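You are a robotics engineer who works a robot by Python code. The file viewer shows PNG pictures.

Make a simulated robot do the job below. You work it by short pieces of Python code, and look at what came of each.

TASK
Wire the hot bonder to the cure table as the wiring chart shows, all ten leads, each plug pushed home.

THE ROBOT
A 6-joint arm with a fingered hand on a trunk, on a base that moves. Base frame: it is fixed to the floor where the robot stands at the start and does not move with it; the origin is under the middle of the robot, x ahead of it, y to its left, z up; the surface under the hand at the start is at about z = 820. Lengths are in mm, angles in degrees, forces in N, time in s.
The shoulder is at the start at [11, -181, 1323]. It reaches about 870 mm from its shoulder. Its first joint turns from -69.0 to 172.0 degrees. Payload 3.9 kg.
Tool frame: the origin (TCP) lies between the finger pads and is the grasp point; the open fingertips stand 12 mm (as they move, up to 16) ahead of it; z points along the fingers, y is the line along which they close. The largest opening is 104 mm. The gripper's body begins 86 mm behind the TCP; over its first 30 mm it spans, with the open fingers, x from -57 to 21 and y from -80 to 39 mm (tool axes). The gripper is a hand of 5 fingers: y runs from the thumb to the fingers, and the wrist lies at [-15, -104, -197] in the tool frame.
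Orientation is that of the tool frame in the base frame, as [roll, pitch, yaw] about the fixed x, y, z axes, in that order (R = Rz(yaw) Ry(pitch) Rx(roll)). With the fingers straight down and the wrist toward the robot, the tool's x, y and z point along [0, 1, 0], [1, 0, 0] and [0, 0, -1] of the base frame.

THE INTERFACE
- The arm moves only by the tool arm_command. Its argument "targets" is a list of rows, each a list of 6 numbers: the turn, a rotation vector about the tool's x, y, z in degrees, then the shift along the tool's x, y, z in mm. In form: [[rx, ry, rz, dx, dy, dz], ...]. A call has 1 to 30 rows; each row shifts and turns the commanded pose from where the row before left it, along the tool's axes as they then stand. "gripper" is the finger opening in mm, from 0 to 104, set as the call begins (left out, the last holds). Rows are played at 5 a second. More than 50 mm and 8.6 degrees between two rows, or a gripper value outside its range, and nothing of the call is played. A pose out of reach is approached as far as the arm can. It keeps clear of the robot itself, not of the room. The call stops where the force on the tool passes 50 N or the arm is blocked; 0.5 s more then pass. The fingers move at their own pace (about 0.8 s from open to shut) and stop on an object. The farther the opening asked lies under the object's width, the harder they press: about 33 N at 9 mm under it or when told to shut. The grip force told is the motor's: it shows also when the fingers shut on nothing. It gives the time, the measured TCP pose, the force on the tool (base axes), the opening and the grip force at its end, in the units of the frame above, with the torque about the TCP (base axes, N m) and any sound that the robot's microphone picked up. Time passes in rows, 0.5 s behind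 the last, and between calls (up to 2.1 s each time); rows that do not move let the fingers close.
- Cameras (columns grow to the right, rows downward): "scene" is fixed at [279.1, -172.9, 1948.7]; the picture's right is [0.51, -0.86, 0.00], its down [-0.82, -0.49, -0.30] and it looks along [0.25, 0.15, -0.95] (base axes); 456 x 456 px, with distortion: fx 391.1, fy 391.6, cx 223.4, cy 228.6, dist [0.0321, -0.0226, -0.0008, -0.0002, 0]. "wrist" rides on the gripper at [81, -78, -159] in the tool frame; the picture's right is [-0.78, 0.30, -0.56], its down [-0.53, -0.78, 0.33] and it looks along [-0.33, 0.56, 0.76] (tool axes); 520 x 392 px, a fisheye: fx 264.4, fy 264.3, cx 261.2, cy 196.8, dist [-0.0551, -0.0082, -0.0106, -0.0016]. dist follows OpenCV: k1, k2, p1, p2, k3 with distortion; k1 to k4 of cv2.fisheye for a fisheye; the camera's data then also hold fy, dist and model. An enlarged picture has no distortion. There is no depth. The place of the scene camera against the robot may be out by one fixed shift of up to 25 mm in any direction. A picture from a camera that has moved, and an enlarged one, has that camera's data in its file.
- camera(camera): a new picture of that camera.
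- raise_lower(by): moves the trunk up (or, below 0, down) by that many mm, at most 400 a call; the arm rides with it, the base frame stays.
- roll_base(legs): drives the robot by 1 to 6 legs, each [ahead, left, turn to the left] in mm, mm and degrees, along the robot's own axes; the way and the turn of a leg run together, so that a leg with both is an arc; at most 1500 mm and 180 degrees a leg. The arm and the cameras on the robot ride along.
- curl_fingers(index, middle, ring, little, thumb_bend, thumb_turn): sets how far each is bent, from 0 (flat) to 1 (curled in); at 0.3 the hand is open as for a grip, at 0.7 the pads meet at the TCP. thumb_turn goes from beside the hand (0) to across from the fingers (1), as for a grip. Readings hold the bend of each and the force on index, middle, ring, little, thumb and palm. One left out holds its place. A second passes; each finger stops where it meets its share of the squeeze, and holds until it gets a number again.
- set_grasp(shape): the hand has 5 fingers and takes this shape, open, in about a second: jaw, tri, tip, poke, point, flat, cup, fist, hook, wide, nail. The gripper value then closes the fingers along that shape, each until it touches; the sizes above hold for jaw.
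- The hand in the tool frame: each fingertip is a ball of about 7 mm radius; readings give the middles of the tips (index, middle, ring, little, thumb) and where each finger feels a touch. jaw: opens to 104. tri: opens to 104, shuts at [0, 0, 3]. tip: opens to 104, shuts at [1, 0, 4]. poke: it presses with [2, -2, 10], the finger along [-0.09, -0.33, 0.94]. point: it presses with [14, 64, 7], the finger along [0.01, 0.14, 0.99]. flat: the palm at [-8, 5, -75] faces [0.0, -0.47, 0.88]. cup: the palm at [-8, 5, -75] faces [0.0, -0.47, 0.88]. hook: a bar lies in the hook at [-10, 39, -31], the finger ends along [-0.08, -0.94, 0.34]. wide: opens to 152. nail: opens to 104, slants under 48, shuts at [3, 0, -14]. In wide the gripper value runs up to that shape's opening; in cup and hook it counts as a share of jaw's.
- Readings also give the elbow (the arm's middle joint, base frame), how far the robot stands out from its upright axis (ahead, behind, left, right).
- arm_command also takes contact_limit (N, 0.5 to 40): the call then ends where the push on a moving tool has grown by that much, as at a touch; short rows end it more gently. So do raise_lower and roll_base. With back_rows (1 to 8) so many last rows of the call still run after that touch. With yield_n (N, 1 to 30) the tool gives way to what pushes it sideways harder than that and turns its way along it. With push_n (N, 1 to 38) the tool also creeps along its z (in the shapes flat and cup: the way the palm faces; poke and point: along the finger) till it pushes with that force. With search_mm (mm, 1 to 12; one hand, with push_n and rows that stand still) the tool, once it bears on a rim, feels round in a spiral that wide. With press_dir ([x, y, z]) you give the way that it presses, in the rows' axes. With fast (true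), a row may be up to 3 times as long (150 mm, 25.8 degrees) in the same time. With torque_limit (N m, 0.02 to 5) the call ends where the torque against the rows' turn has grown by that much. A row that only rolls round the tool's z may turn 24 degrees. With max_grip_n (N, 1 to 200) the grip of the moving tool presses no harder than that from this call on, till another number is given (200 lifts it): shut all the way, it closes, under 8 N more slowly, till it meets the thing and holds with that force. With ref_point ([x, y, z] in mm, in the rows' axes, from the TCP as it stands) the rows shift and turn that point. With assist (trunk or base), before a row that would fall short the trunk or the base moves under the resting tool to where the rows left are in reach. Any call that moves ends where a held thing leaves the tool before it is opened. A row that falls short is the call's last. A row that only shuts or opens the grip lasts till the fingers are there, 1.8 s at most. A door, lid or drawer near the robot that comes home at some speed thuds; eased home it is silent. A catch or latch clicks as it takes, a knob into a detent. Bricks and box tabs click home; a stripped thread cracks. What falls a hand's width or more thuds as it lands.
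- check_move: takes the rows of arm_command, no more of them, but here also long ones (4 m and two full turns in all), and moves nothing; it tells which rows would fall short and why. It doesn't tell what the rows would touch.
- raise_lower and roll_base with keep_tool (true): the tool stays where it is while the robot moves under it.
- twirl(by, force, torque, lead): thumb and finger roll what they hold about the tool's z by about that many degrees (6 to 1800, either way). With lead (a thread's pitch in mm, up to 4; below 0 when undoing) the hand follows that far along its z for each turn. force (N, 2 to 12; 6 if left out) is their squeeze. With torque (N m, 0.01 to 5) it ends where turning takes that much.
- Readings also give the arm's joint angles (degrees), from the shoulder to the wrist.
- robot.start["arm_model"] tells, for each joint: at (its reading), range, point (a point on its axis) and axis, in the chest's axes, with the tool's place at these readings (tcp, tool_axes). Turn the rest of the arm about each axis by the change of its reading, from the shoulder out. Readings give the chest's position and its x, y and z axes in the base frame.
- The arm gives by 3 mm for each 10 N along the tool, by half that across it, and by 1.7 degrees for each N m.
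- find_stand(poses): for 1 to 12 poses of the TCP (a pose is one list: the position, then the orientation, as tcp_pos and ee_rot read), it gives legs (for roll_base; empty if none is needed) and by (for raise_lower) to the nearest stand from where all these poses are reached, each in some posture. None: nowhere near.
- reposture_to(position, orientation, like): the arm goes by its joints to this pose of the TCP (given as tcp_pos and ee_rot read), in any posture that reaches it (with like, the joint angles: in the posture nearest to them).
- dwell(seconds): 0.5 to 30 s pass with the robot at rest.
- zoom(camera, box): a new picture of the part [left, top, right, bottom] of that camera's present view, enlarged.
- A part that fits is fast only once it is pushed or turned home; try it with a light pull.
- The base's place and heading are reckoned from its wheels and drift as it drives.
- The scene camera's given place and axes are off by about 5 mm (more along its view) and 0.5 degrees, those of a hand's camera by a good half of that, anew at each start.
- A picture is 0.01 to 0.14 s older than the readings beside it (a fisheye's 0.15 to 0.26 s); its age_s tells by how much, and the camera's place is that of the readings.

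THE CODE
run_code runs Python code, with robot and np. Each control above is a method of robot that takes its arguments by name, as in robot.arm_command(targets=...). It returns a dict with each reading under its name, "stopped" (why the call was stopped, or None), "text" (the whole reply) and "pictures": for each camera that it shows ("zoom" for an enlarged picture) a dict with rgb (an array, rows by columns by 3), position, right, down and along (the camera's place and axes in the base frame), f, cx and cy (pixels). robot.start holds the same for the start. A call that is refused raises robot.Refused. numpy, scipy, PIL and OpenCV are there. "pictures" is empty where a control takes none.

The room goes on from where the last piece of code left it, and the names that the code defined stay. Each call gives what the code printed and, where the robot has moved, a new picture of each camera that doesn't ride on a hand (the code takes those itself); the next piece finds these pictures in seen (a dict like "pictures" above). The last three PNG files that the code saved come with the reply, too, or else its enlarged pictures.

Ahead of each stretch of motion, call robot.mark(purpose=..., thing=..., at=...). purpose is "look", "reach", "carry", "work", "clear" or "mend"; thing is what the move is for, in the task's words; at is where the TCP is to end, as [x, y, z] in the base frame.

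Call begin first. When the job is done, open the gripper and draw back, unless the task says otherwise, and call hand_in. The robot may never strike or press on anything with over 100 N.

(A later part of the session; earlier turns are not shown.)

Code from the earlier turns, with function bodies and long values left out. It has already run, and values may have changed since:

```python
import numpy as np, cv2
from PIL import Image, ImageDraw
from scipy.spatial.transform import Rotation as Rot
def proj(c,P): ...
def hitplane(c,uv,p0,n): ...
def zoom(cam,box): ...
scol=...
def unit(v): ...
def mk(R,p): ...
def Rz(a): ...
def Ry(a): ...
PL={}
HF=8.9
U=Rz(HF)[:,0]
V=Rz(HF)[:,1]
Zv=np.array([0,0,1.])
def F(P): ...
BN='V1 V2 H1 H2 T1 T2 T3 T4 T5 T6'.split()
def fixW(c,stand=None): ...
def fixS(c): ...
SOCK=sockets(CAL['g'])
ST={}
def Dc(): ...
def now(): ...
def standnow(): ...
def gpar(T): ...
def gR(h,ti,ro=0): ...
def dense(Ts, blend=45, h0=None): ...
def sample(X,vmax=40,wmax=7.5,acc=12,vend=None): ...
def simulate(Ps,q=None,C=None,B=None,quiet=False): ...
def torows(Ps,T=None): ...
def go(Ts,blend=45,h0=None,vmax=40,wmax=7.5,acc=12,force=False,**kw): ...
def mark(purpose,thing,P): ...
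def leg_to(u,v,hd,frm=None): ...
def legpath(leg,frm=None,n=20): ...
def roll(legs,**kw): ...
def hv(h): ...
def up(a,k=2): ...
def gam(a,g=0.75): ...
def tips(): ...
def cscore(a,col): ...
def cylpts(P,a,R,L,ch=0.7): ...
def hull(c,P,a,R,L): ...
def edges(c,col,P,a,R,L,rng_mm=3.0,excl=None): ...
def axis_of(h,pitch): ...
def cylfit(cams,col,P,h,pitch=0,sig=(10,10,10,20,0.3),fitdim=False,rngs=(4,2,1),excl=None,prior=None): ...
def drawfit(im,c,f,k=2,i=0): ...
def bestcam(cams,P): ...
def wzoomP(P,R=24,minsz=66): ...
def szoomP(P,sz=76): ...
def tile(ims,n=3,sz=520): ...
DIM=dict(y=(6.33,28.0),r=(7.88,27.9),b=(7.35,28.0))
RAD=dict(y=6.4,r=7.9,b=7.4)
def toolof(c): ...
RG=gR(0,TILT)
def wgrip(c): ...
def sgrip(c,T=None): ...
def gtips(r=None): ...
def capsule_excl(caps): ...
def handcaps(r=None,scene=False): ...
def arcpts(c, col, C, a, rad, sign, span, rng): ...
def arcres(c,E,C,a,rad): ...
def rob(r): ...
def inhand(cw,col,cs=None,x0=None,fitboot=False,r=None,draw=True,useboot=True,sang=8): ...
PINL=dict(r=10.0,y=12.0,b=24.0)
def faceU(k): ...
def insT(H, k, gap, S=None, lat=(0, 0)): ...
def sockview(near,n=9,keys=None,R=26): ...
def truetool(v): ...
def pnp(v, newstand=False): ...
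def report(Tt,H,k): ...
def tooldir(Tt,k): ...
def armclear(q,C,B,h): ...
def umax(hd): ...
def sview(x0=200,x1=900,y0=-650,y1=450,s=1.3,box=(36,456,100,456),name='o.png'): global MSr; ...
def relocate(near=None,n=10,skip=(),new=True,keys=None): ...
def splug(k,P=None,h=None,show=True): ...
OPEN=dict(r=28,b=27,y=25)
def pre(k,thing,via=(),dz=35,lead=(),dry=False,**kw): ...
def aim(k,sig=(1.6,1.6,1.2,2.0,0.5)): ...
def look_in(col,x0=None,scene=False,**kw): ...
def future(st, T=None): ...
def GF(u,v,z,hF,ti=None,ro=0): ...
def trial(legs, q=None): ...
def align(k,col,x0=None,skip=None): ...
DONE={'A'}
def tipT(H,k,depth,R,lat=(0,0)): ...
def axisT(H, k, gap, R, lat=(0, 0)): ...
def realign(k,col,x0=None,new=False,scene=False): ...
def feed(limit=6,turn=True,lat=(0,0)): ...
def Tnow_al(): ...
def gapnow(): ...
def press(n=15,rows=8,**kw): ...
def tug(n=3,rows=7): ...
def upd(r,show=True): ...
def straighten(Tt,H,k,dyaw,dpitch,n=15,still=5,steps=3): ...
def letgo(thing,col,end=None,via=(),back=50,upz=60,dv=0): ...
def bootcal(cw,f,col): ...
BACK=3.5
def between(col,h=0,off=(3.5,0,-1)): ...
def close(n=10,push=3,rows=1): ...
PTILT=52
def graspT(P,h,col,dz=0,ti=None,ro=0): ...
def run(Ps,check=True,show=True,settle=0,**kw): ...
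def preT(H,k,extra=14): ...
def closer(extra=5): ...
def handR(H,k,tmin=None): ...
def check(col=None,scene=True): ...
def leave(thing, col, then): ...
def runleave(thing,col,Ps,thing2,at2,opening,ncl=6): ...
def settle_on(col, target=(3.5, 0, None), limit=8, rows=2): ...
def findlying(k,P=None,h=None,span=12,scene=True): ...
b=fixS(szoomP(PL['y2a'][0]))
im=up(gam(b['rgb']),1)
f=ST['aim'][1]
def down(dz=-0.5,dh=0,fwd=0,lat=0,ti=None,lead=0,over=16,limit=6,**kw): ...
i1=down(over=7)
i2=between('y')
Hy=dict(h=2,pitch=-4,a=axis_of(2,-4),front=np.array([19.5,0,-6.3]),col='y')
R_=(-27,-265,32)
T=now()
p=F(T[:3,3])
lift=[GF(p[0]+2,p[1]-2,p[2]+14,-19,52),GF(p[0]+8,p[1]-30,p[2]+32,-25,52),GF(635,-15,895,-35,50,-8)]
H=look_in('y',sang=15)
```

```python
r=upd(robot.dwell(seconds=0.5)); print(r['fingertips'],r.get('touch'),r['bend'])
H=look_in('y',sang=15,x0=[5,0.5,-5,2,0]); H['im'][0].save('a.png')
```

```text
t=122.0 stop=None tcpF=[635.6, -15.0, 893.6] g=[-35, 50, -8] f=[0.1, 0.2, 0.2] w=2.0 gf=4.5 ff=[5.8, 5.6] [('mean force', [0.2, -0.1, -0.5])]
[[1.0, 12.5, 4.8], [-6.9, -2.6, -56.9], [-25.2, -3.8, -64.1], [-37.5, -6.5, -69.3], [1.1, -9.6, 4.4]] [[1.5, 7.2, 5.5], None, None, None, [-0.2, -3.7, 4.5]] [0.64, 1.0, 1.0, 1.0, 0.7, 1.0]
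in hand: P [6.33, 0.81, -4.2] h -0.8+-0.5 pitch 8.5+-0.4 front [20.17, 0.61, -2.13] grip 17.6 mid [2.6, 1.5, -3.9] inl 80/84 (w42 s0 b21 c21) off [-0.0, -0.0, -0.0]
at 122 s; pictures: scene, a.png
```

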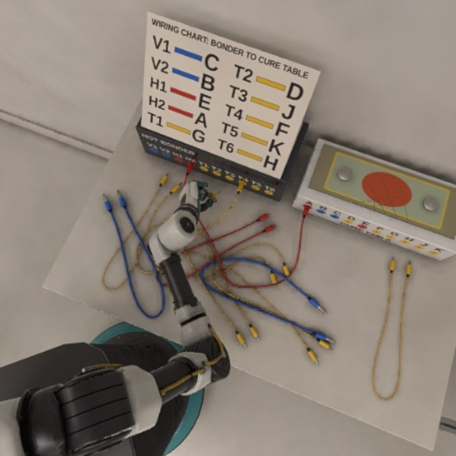

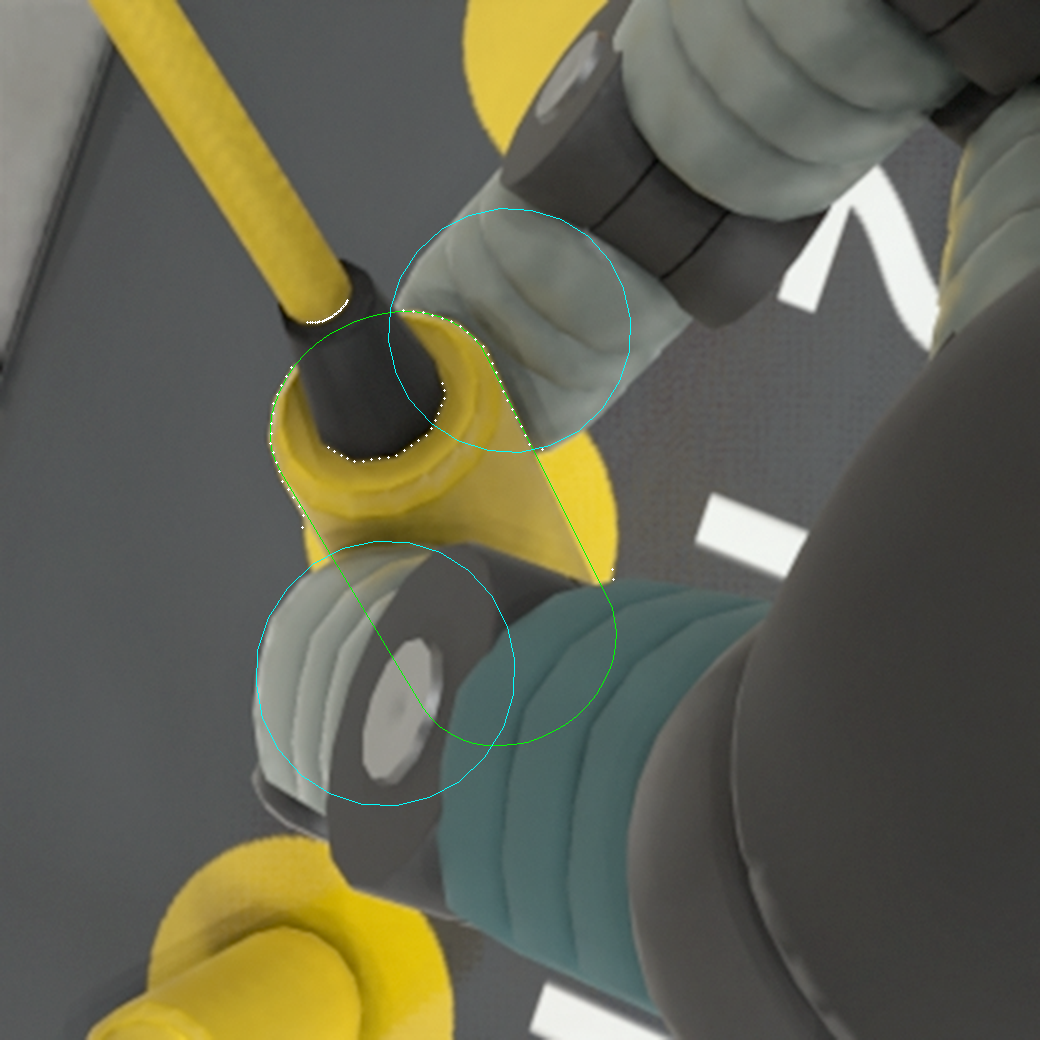

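```python
r=upd(robot.arm_command(targets=[[0]*6],gripper=0,max_grip_n=11)); print(r['fingertips'],r.get('touch'),r['bend'])
H=look_in('y',sang=15,x0=H['x'][:5]); H['im'][0].save('a.png')
```

```text
t=124.2 stop=None tcpF=[635.6, -15.0, 893.7] g=[-35, 50, -8] f=[-0.4, 0.3, 0.0] w=1.4 gf=5.0 ff=[6.0, 5.9] [('mean force', [0.0, -0.1, 0.2])]
[[1.0, 12.5, 4.8], [-6.9, -2.6, -56.9], [-25.4, -4.8, -63.3], [-35.9, -5.8, -68.0], [1.1, -9.6, 4.4]] [[1.3, 8.8, 4.5], None, None, None, [-0.3, -4.3, 4.6]] [0.64, 1.0, 1.0, 1.0, 0.7, 1.0]
in hand: P [6.74, 1.13, -3.99] h 1.4+-0.4 pitch 10.3+-0.4 front [20.51, 1.47, -1.47] grip 18.0 mid [2.6, 1.5, -3.9] inl 81/86 (w44 s0 b21 c21) off [0.0, -0.0, -0.0]
at 124 s; pictures: scene, a.png
```

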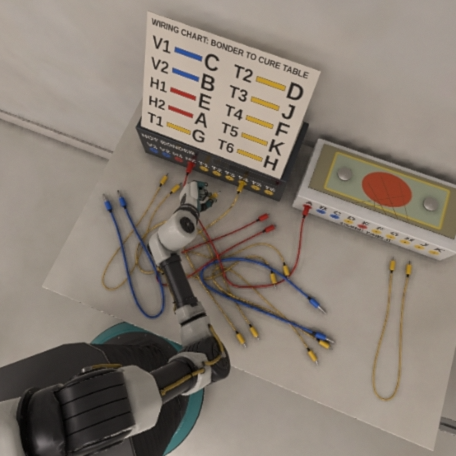

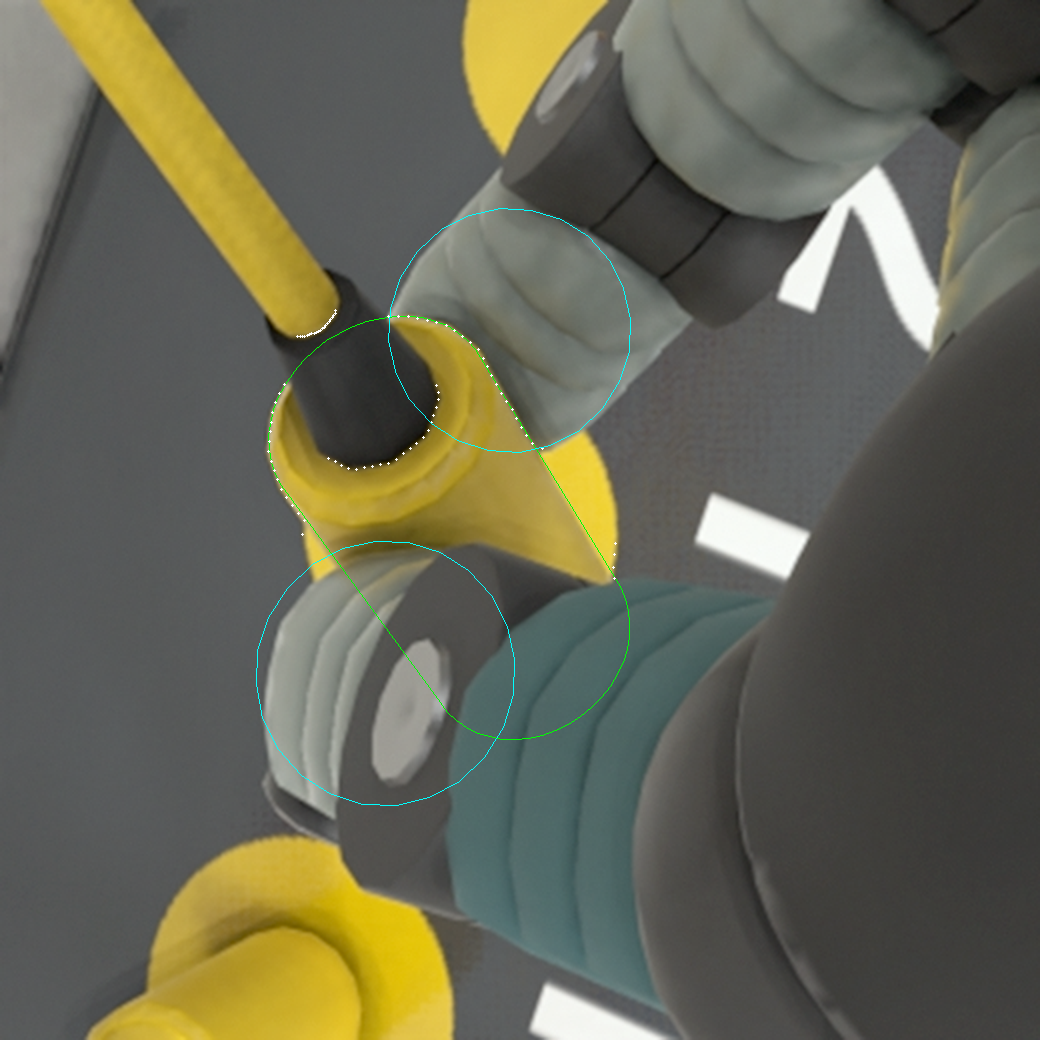

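```python
r=roll([leg_to(*R_)])
H=look_in('y',sang=20,x0=H['x'][:5]); H['im'][0].save('a.png')
Tt=relocate(SOCK['F'],skip=DONE); print(standnow())
sview()
```

```text
t=127.5 stop=None tcpF=[605.0, -467.7, 894.6] g=[-46, 50, -8] f=[-0.0, 0.4, -0.6] w=1.6 gf=4.6 ff=[6.4, 6.3] 
stand [ -27.1 -263.    31.7]
in hand: P [6.44, 0.96, -4.32] h -1.2+-0.8 pitch 8.8+-0.6 front [20.28, 0.67, -2.17] grip 17.7 mid [2.6, 1.5, -3.9] inl 73/76 (w52 s0 b21 c3) off [-0.0, 0.0, 0.0]
pnp e [-0.21, -0.07, 0.07, 0.03, -0.02, 0.07] drift change [-2.16, -1.75, -0.12] worst 0.3 n 7
E:(-0.1,0.5) r13.6 n43; D:(-0.1,0.4) r13.6 n90; H:(-0.1,0.6) r13.6 n71; J:(-0.1,0.7) r13.6 n90; C:(-0.1,0.3) r13.6 n90; K:(-0.1,0.7) r13.5 n90; B:(-0.1,0.2) r13.6 n90; 
pnp e [-0.21, -0.07, 0.07, 0.03, -0.02, 0.07] drift change [-0.0, 0.0, -0.0] worst 0.3 n 7
[ -29.5 -264.4   31.5]
at 127 s; pictures: scene, a.png, o.png
```

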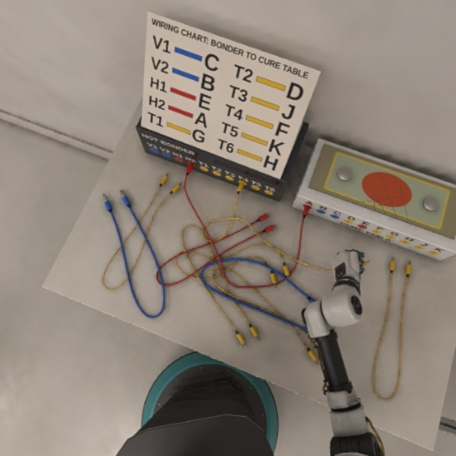

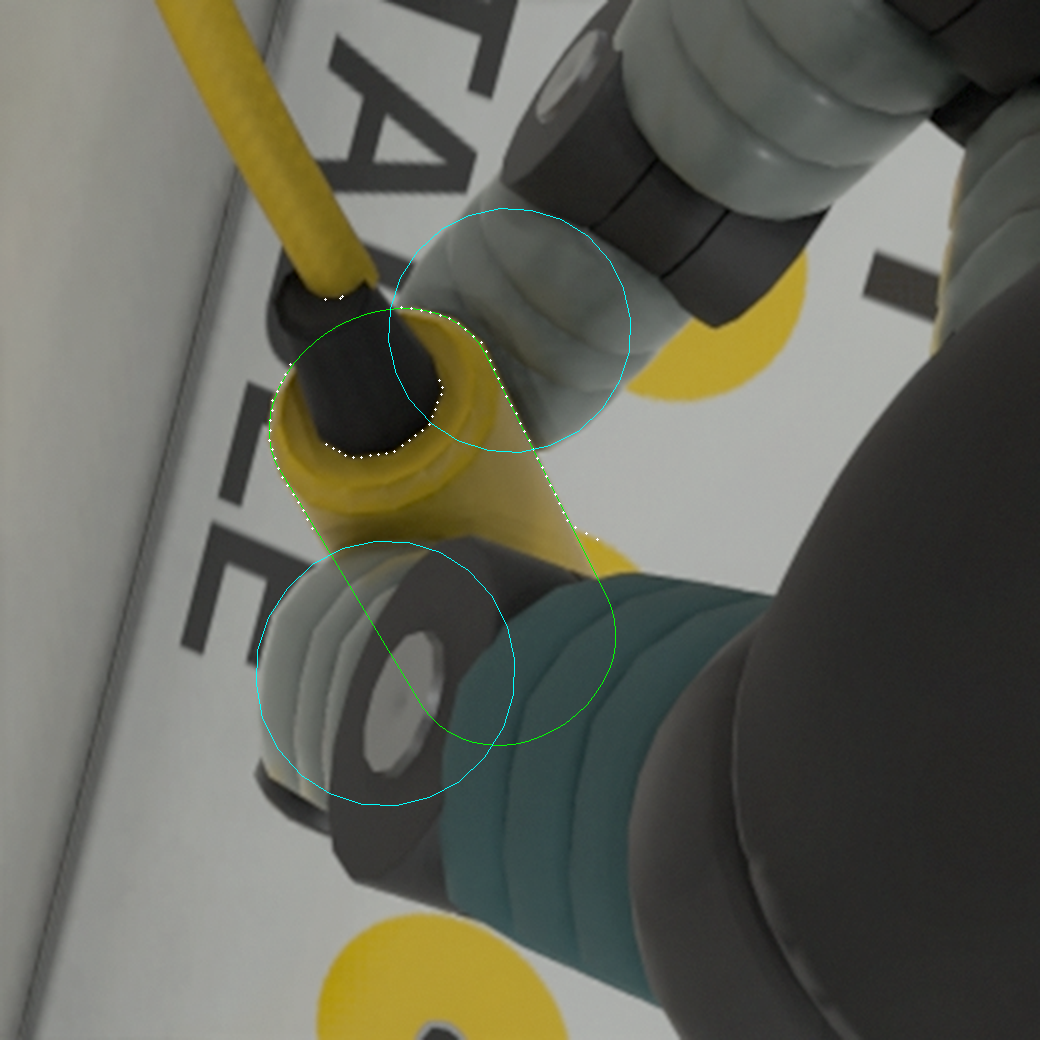

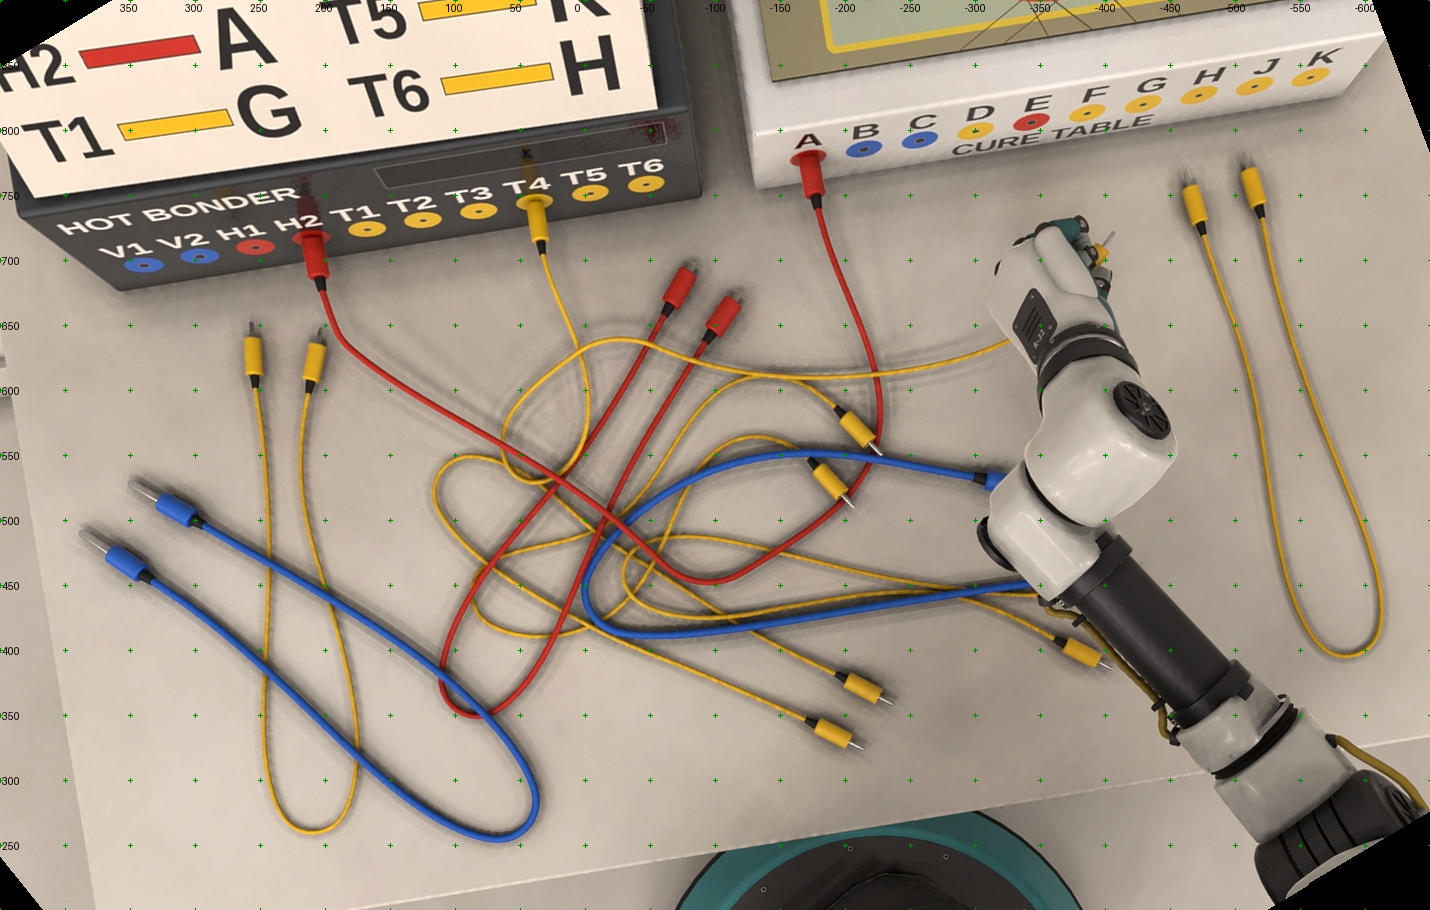

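```python
def handR(H,k,tmin=None):
    T=insT(H,k,0); g=gpar(T); tm=(40.5 if k in BN else 36.5) if tmin is None else tmin
    return Rz(ST['yb'])@Rot.from_rotvec(faceU(k)*np.radians(ST['roll'])).as_matrix()@gR(g[0],np.clip(g[1],tm,57),0)
ST['roll']=0
go([GF(645,-488,880,-15,42,-3),preT(H,'F',11)],settle=2,vmax=35,acc=9)
H=realign('F','y',H['x'][:5],scene=False); tile(H['im']+[up(gam(szoomP(SOCK['F'])['rgb']))],2,780).save('a.png')
```

```text
sim n=11 err 0.0 dq 21 col 99 tb 111 bx 60 |q5| 30 jm [56, 51, 47, 72, 62, 58] end [14, 50, 60, 92, -52, -114]
t=130.8 stop=None tcpF=[683.4, -501.2, 869.5] g=[3, 38, 0] f=[0.0, 0.2, -0.1] w=2.9 gf=5.3 ff=[6.3, 6.1] [('mean force', [0.1, 0.2, -0.0])]
pnp e [0.37, -0.35, 1.75, 0.03, 0.06, 0.05] drift change [0.1, 0.17, 0.02] worst 0.7 n 7
in hand: P [6.64, 1.49, -5.08] h 1.8+-0.4 pitch 5.7+-0.4 front [20.56, 1.93, -3.68] grip 17.6 mid [2.8, 1.2, -3.2] inl 83/102 (w60 s0 b21 c21) off [-0.0, 0.0, 0.0]
F shoulder [-23.49, 0.36, -2.32] tip [-11.54, 1.21, -3.0] yaw 4.1 pitch -3.2
at 131 s; pictures: scene, a.png
```

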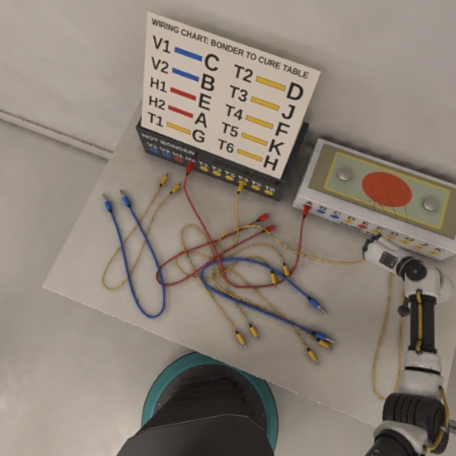

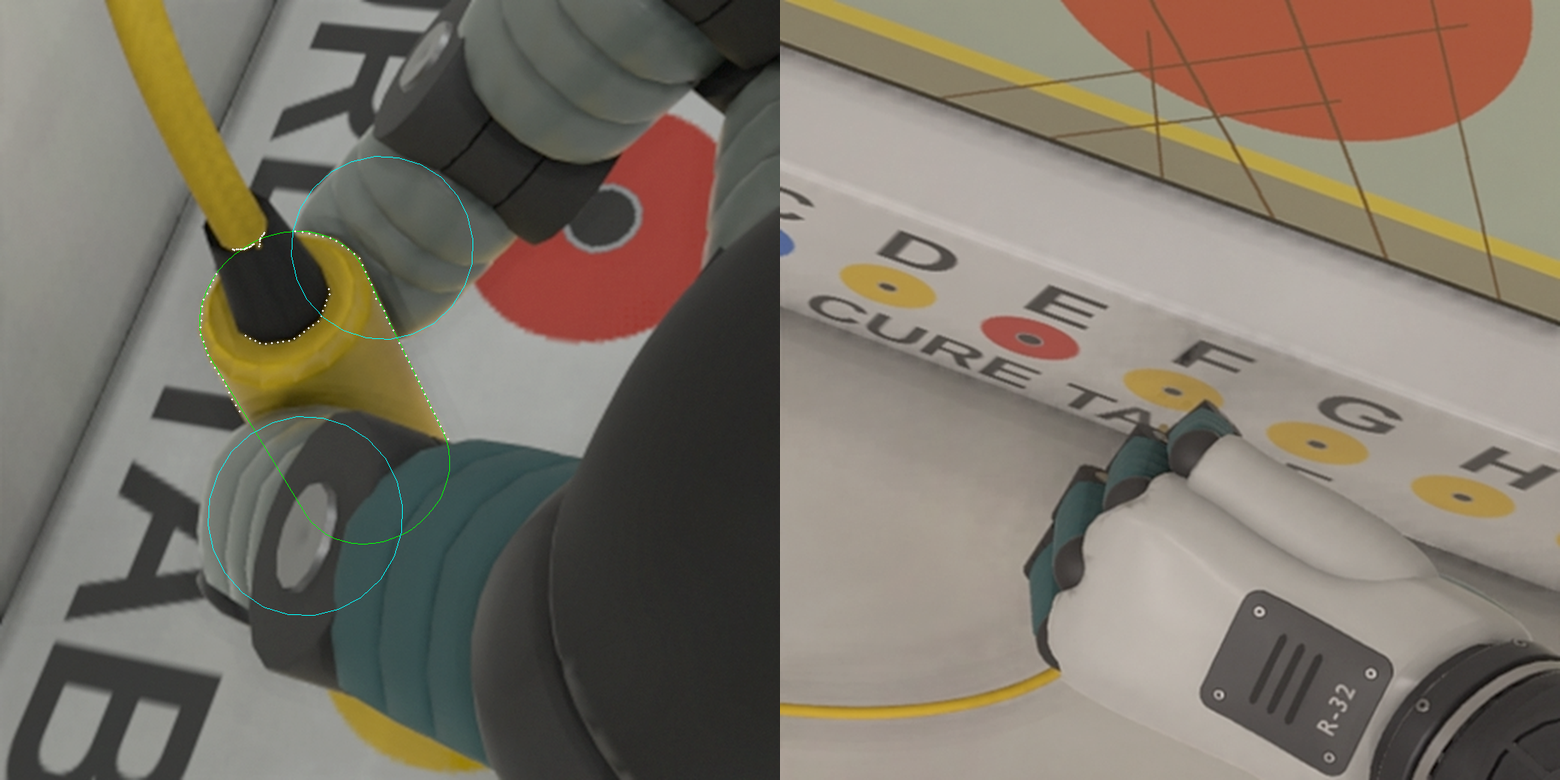

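```python
mark('work','second plug of the yellow lead, into socket F',insT(H,'F',0)[:3,3])
g_=feed(limit=5); check();
```

```text
t=132.8 stop=stopped in row 7: the force on the tool changed by as much as was asked; th tcpF=[696.7, -499.7, 870.8] g=[0, 42, 0] f=[-0.4, -0.1, 0.3] w=2.5 gf=7.9 ff=[8.3, 8.2] 
gap by the hand 9.9  pinch off axis -0.1 0.1
pnp e [0.04, 0.07, 0.44, 0.11, 0.02, -0.03] drift change [0.04, 0.03, 0.01] worst 0.4 n 8
in hand: P [4.24, 0.31, -5.25] h -0.9+-0.4 pitch 8.3+-0.4 front [18.09, 0.1, -3.23] grip 16.1 mid [1.9, 0.2, -3.3] inl 75/92 (w50 s0 b21 c21) off [-0.0, -0.0, -0.0]
F shoulder [-14.04, -3.11, -0.01] tip [-2.05, -3.39, 0.56] yaw -1.3 pitch 2.8
moment [0.01, -0.0, 0.0]
at 133 s; pictures: scene, a.png
```

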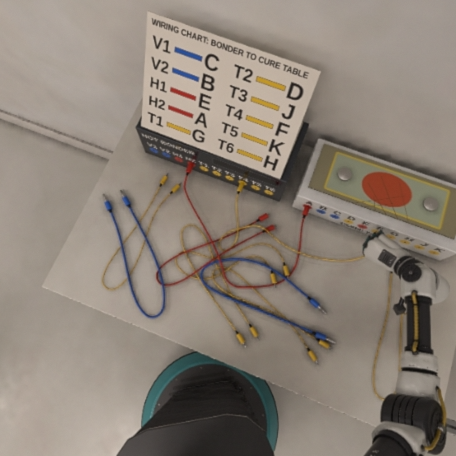

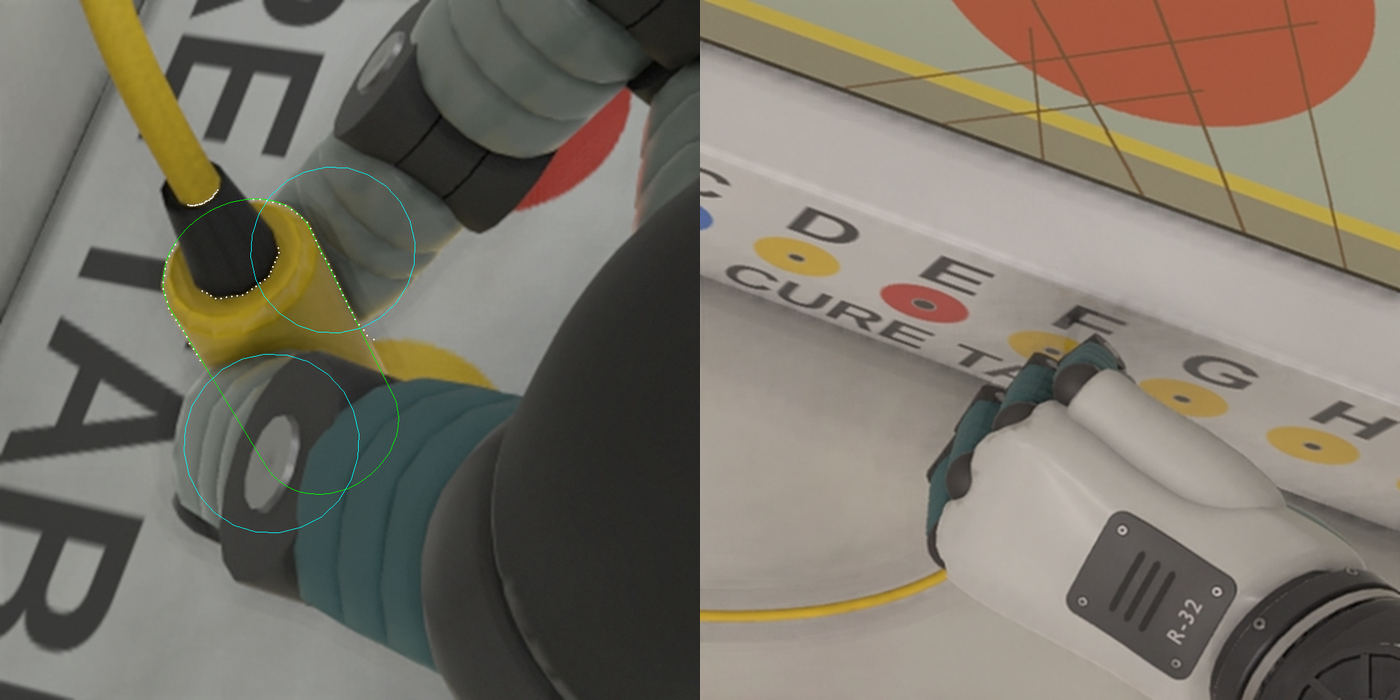

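```python
T,H2=ST['ck']; ST['al']=('F',H2,T,ST['r'])
Tt=T; sh=Tt[:3,:3].T@(-2.0*U); sh2=Tt[:3,:3].T@(2.7*V-0.5*Zv)
r=upd(robot.arm_command(targets=[[0,0,0]+list(map(float,sh)),[0,0,0]+list(map(float,sh2)),[0]*6,[0]*6]))
H=realign('F','y',H2['x'][:5]); print(r['fingertips'],r.get('touch'))
c=zoom('wrist',[228,215,283,270]); tile([H['im'][0],up(gam(c['rgb'],0.55)),up(gam(szoomP(SOCK['F'],50)['rgb']))],3,620).save('a.png')
```

```text
t=133.8 stop=None tcpF=[693.2, -497.0, 870.5] g=[0, 42, 0] f=[0.6, 0.5, 0.0] w=4.6 gf=4.8 ff=[5.6, 5.6] [('mean force', [0.1, -0.1, -0.2])]
pnp e [-0.44, -0.6, -0.02, 0.01, -0.03, 0.0] drift change [-0.06, 0.03, 0.0] worst 0.3 n 8
in hand: P [4.7, 0.3, -4.57] h -3.0+-0.4 pitch 10.6+-0.4 front [18.45, -0.41, -2.01] grip 16.7 mid [1.7, 0.9, -3.0] inl 94/95 (w53 s0 b21 c21) off [-0.0, -0.0, 0.0]
F shoulder [-15.53, -1.8, 1.67] tip [-3.6, -2.5, 2.74] yaw -3.4 pitch 5.1
[[0.9, 10.9, 3.9], [-9.2, -2.0, -58.3], [-25.2, -5.8, -64.0], [-37.1, -5.1, -70.2], [1.2, -9.1, 2.7]] [[1.1, 7.1, 3.5], None, None, None, [1.3, -4.8, 3.3]]
at 134 s; pictures: scene, a.png
```

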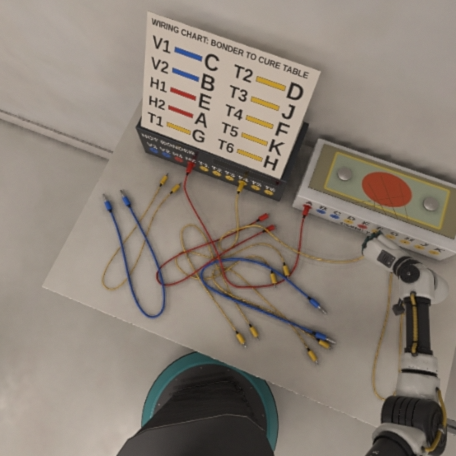

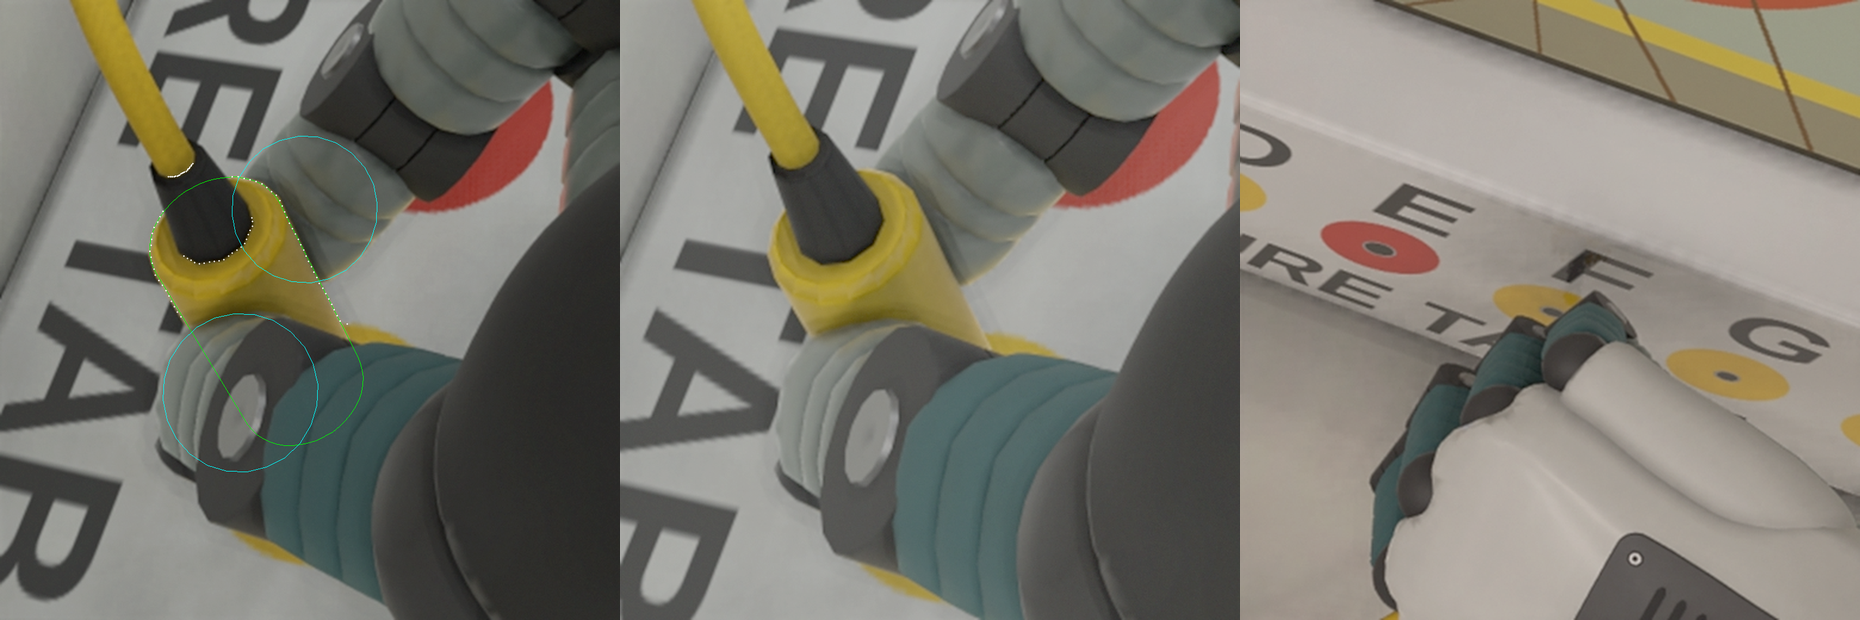

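```python
r=upd(robot.dwell(seconds=0.5))
H=realign('F','y',H['x'][:5])
def feed(limit=5,turn=True,lat=(0,0),stopgap=-1):
    k,H,Tt,r0=ST['al']; R=handR(H,k) if turn else Tt[:3,:3]; pl=PINL[H['col']]; u=faceU(k)
    d0=((Tt@mk(RG.T,np.zeros(3))@np.r_[H['front']+H['a']*pl,1])[:3]-SOCK[k])@u
    d1=min(max(d0+1,-3.0),-2.0)
    Ps=[tipT(H,k,d,R,lat) for d in np.linspace(min(d0+3,d1),d1,max(1,int(np.ceil((d1-d0)/4))))]
    Ps+=[tipT(H,k,d,R,lat) for d in (-0.5,2.5)]
    A=Ps[-1]; B=axisT(H,k,pl-4.5,R,lat); n=max(1,int(np.ceil(np.linalg.norm(B[:3,3]-A[:3,3])/3)))
    Ps+=[mk(R,A[:3,3]+(B[:3,3]-A[:3,3])*(i+1)/n) for i in range(n)]
    Ps+=[axisT(H,k,g_,R,lat) for g_ in np.linspace(pl-4.5,stopgap,int(np.ceil((pl-3.5)/4))+1)[1:]]
    rows=torows(Ps,Tt)
    if np.linalg.norm(rows[0][:3])>4:
        Ps=[mk(Rot.from_rotvec(Rot.from_matrix(R@Tt[:3,:3].T).as_rotvec()/2).as_matrix()@Tt[:3,:3],(Tt[:3,3]+Ps[0][:3,3])/2)]+Ps; rows=torows(Ps,Tt)
    r=upd(robot.arm_command(targets=rows,contact_limit=limit)); return gapnow()
g_=feed(limit=4,turn=False); check();
```

```text
t=134.3 stop=None tcpF=[693.1, -496.8, 870.5] g=[0, 42, 0] f=[0.0, 0.0, -0.8] w=4.6 gf=4.6 ff=[5.5, 5.5] [('mean force', [-0.1, -0.0, -0.3])]
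pnp e [-0.56, -0.62, 0.16, -0.0, -0.03, 0.02] drift change [-0.05, 0.04, 0.0] worst 0.4 n 8
in hand: P [4.91, 0.5, -4.74] h -2.4+-0.4 pitch 10.1+-0.4 front [18.69, -0.07, -2.29] grip 16.9 mid [1.7, 0.9, -3.0] inl 93/95 (w53 s0 b21 c21) off [-0.0, -0.0, -0.0]
F shoulder [-15.24, -1.32, 1.21] tip [-3.3, -1.91, 2.19] yaw -2.8 pitch 4.7
t=136.2 stop=stopped in row 7: the force on the tool changed by as much as was asked; th tcpF=[702.3, -497.0, 869.5] g=[-1, 42, 0] f=[1.9, 1.1, -1.2] w=4.0 gf=11.5 ff=[11.3, 11.1] 
gap by the hand 5.9  pinch off axis -0.8 -1.2
pnp e [-1.45, -0.06, 0.55, 0.04, -0.02, 0.07] drift change [0.01, -0.01, 0.0] worst 0.3 n 8
in hand: P [5.58, 0.66, -4.63] h 3.7+-0.4 pitch 4.0+-0.4 front [19.51, 1.56, -3.65] grip 16.3 mid [3.1, 1.0, -2.7] inl 90/91 (w49 s0 b21 c21) off [0.0, -0.0, 0.0]
F shoulder [-6.28, 0.57, -0.78] tip [5.7, 1.14, -1.11] yaw 2.7 pitch -1.6
moment [-0.02, 0.03, -0.03]
at 136 s; pictures: scene, a.png
```

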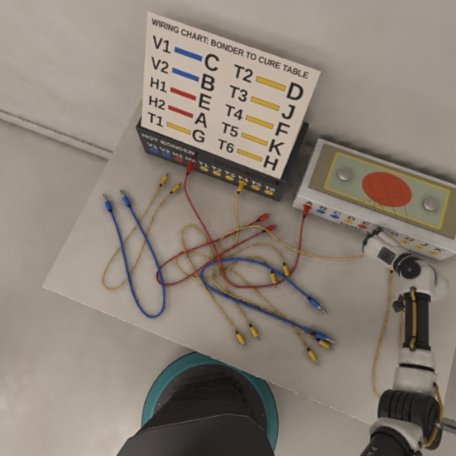

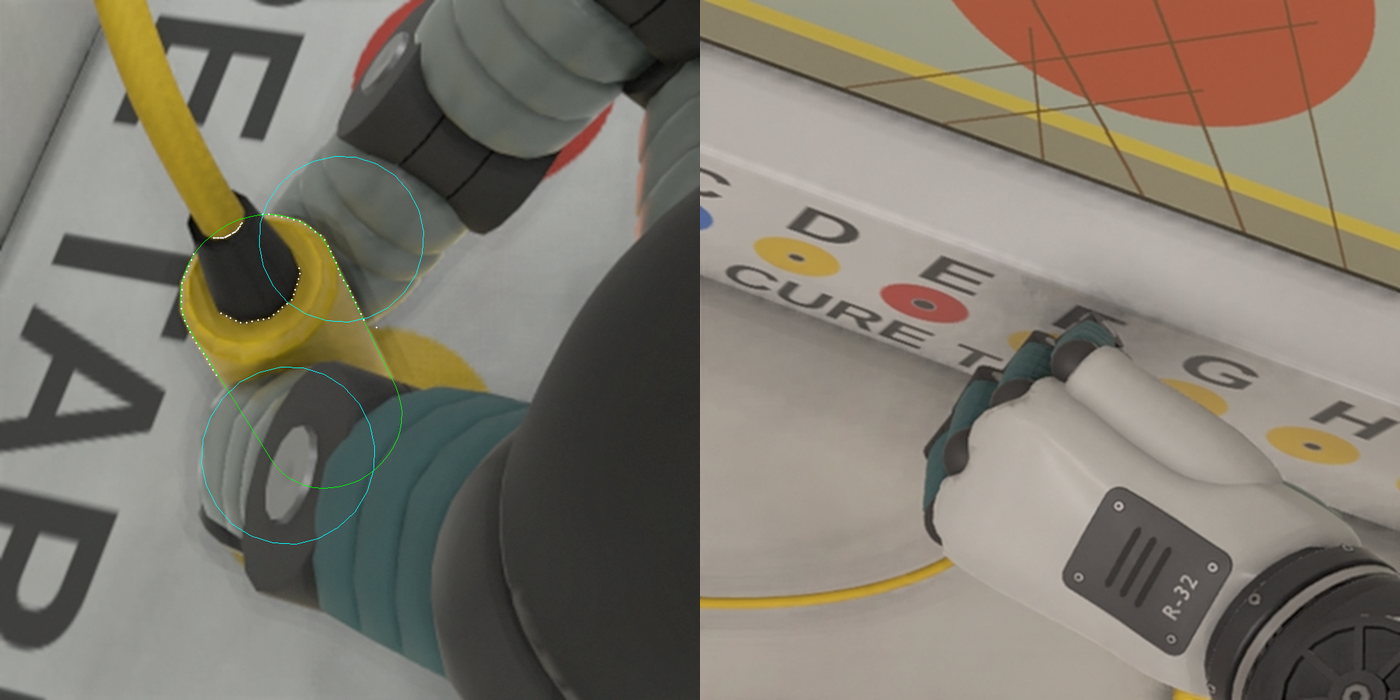

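```python
r=press(13,8,max_grip_n=18)
if r.get('heard'): tug(3,6); DONE.add('F')
else: check()
```

```text
t=137.9 stop=None tcpF=[707.7, -495.2, 870.4] g=[0, 41, 0] f=[-11.2, 0.6, -0.3] w=2.7 gf=17.4 ff=[19.3, 18.9] [('mean force', [-8.3, 0.5, 0.4])]
gap by the hand 0.6  pinch off axis 1.1 -0.3
pnp e [-0.99, 0.29, 0.89, 0.07, 0.0, 0.04] drift change [0.07, 0.01, 0.01] worst 0.5 n 8
in hand: P [2.64, 0.33, -4.84] h -1.2+-0.4 pitch 6.7+-0.4 front [16.54, 0.04, -3.2] grip 14.6 mid [1.9, 0.8, -3.3] inl 90/91 (w49 s0 b21 c21) off [0.0, 0.0, -0.0]
F shoulder [-4.58, -0.17, 0.48] tip [7.42, -0.57, 0.62] yaw -1.9 pitch 0.7
moment [0.02, 0.03, -0.01]
at 138 s; pictures: scene, a.png
```

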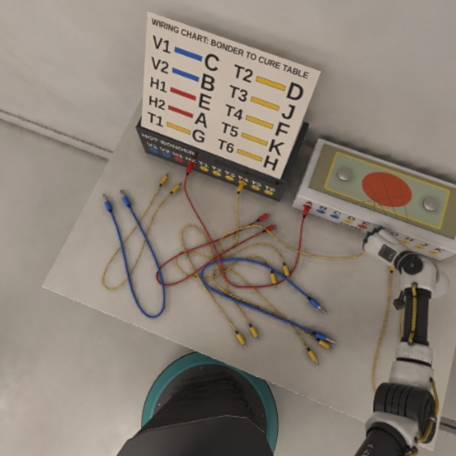

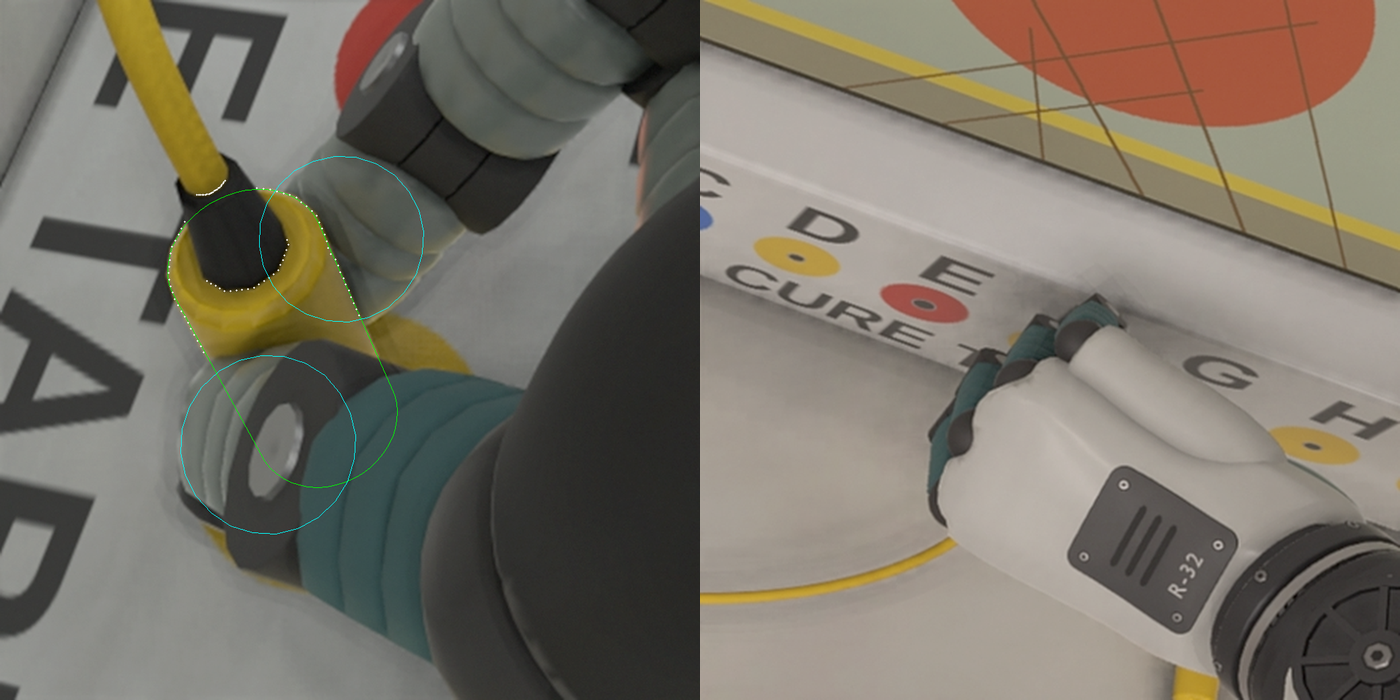

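```python
r=press(17,7,max_grip_n=30)
if r.get('heard'): tug(3,6); DONE.add('F')
check();
```

```text
t=139.6 stop=None tcpF=[712.7, -496.7, 871.3] g=[0, 41, 0] f=[-16.3, 0.1, 1.4] w=3.0 gf=30.4 ff=[32.1, 32.6] [('mean force', [-12.5, 0.2, 1.0]), ('heard', 'snap')]
gap by the hand -4.4  pinch off axis -0.6 0.6
t=141.2 stop=stopped in row 6: the held thing left the tool; the commanded pose is now t tcpF=[705.5, -490.3, 874.8] g=[0, 42, 0] f=[-1.7, 2.6, 3.6] w=1.2 gf=5.3 ff=[0.0, 0.0] [('mean force', [-2.6, 2.3, 2.5])]
gap by the hand 2.7  pinch off axis 5.9 4.1
pnp e [-1.02, 0.79, -0.13, -0.02, -0.05, -0.01] drift change [0.04, -0.1, -0.01] worst 0.5 n 9
in hand: P [6.2, -0.47, -6.04] h -20.7+-10.6 pitch 0.6+-4.0 front [19.3, -5.41, -5.9] grip 19.0 mid [1.5, 1.6, 2.1] inl 11/21 (w21 s0 b0 c0) off [0.0, 0.0, 0.0]
F shoulder [-2.89, -0.84, 2.1] tip [8.24, -5.21, 1.14] yaw -21.4 pitch -4.6
moment [-0.01, 0.01, 0.0]
at 141 s; pictures: scene, a.png
```

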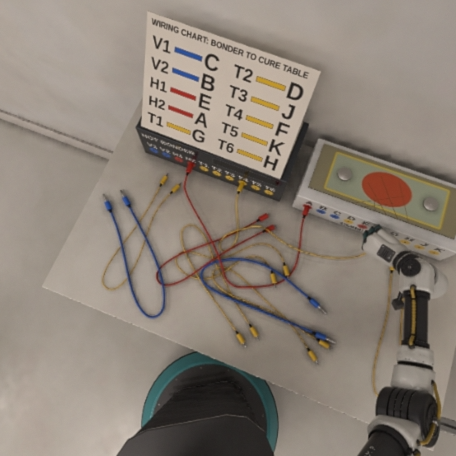

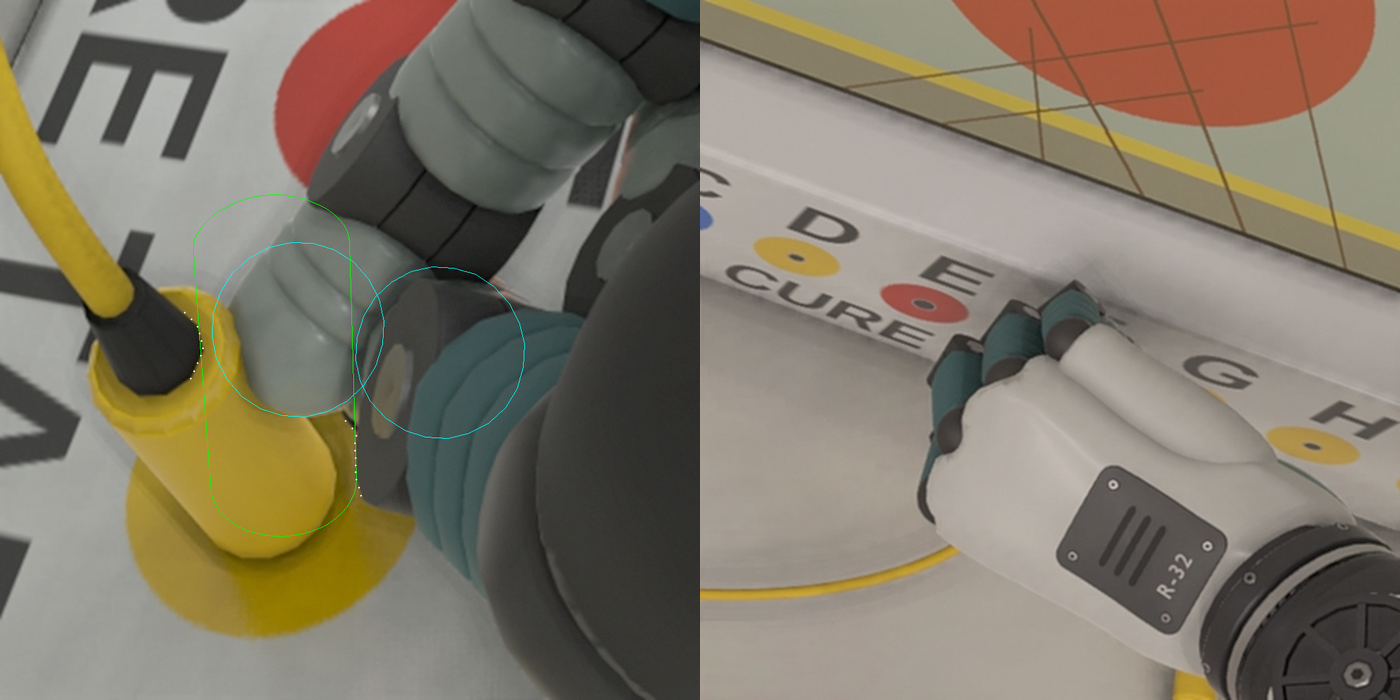

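```python
def letgo(thing,col,end=None,via=(),back=60,upz=70,dv=0,opening=None):
    T=now(); Tr=mk(gR(gpar(T)[0],47),T[:3,3]-back*U+upz*Zv+dv*V) if end is None else end
    mark('clear',thing,Tr[:3,3])
    Ps=[T,T]+sample(dense([T,mk(T[:3,:3],T[:3,3]-12*U+22*Zv)]+list(via)+[Tr]),vmax=38,acc=8); info=simulate(Ps)
    assert info['err']<1 and info['tb']>10 and info['dq']<32
    return run(Ps,gripper=opening or OPEN[col]-2)
def seat(k,cam=None):
    # how far the plug's rear face stands from the panel, from the scene picture (28 when home)
    col=scol[k]; c=fixS(szoomP(SOCK[k]-20*U)) if cam is None else cam; R,L=DIM[col]; u=faceU(k); vv=np.cross(Zv,u)
    sc=cv2.GaussianBlur(cscore(c['rgb'],col),(0,0),0.7); t=np.arange(15,55,0.1); out=[]
    up_=unit(np.cross(u,np.cross(c['position']-SOCK[k],u)))
    Q=proj(c,SOCK[k]-t[:,None]*u+up_*0.0).astype(np.float32)
    im=up(gam(c['rgb']),1); v_=hull(c,SOCK[k]-u*L/2,u,R,L)[0]; ImageDraw.Draw(im).line([tuple(x) for x in np.vstack([v_,v_[:1]])],fill=(0,255,0))
    Q=proj(c,SOCK[k]-u*L/2); ex=lambda c_,uv:np.linalg.norm(hitplane(c_,uv,SOCK[k],u)-SOCK[k])<15.5
    f=cylfit([c],col,SOCK[k]-u*L/2,np.degrees(np.arctan2(u[1],u[0])),sig=(3,3,0.1,1.0,0.3),rngs=(2,1),excl=ex)
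    print(k,'gap %.1f side %.1f'%(-(f['P']-SOCK[k])@u-L/2,(f['P']-SOCK[k])@vv),f['n'],f['ne'],end=' | ')
    return im.crop((int(Q[0])-80,int(Q[1])-80,int(Q[0])+80,int(Q[1])+80))
letgo('second plug of the yellow lead T4-F','y',end=GF(600,-470,945,-20,47))
tile([seat(k) for k in sorted(DONE)],4,380).save('a.png')
sview()
```

```text
sim n=10 err 0.0 dq 26 col 172 tb 136 bx 48 |q5| 21 jm [39, 71, 39, 75, 67, 59] end [-27, 60, 105, 7, -22, -5]
t=145.2 stop=None tcpF=[600.0, -469.0, 944.9] g=[-20, 47, 0] f=[-0.7, -0.1, 0.8] w=22.9 gf=0.1 ff=[0.0, 0.1] 
A gap 0.6 side -0.6 70 74 | F gap 0.3 side 0.1 71 84 | H2 gap 1.7 side -0.7 75 82 | T4 gap -1.5 side 0.2 64 77 |
at 145 s; pictures: scene, a.png, o.png
```

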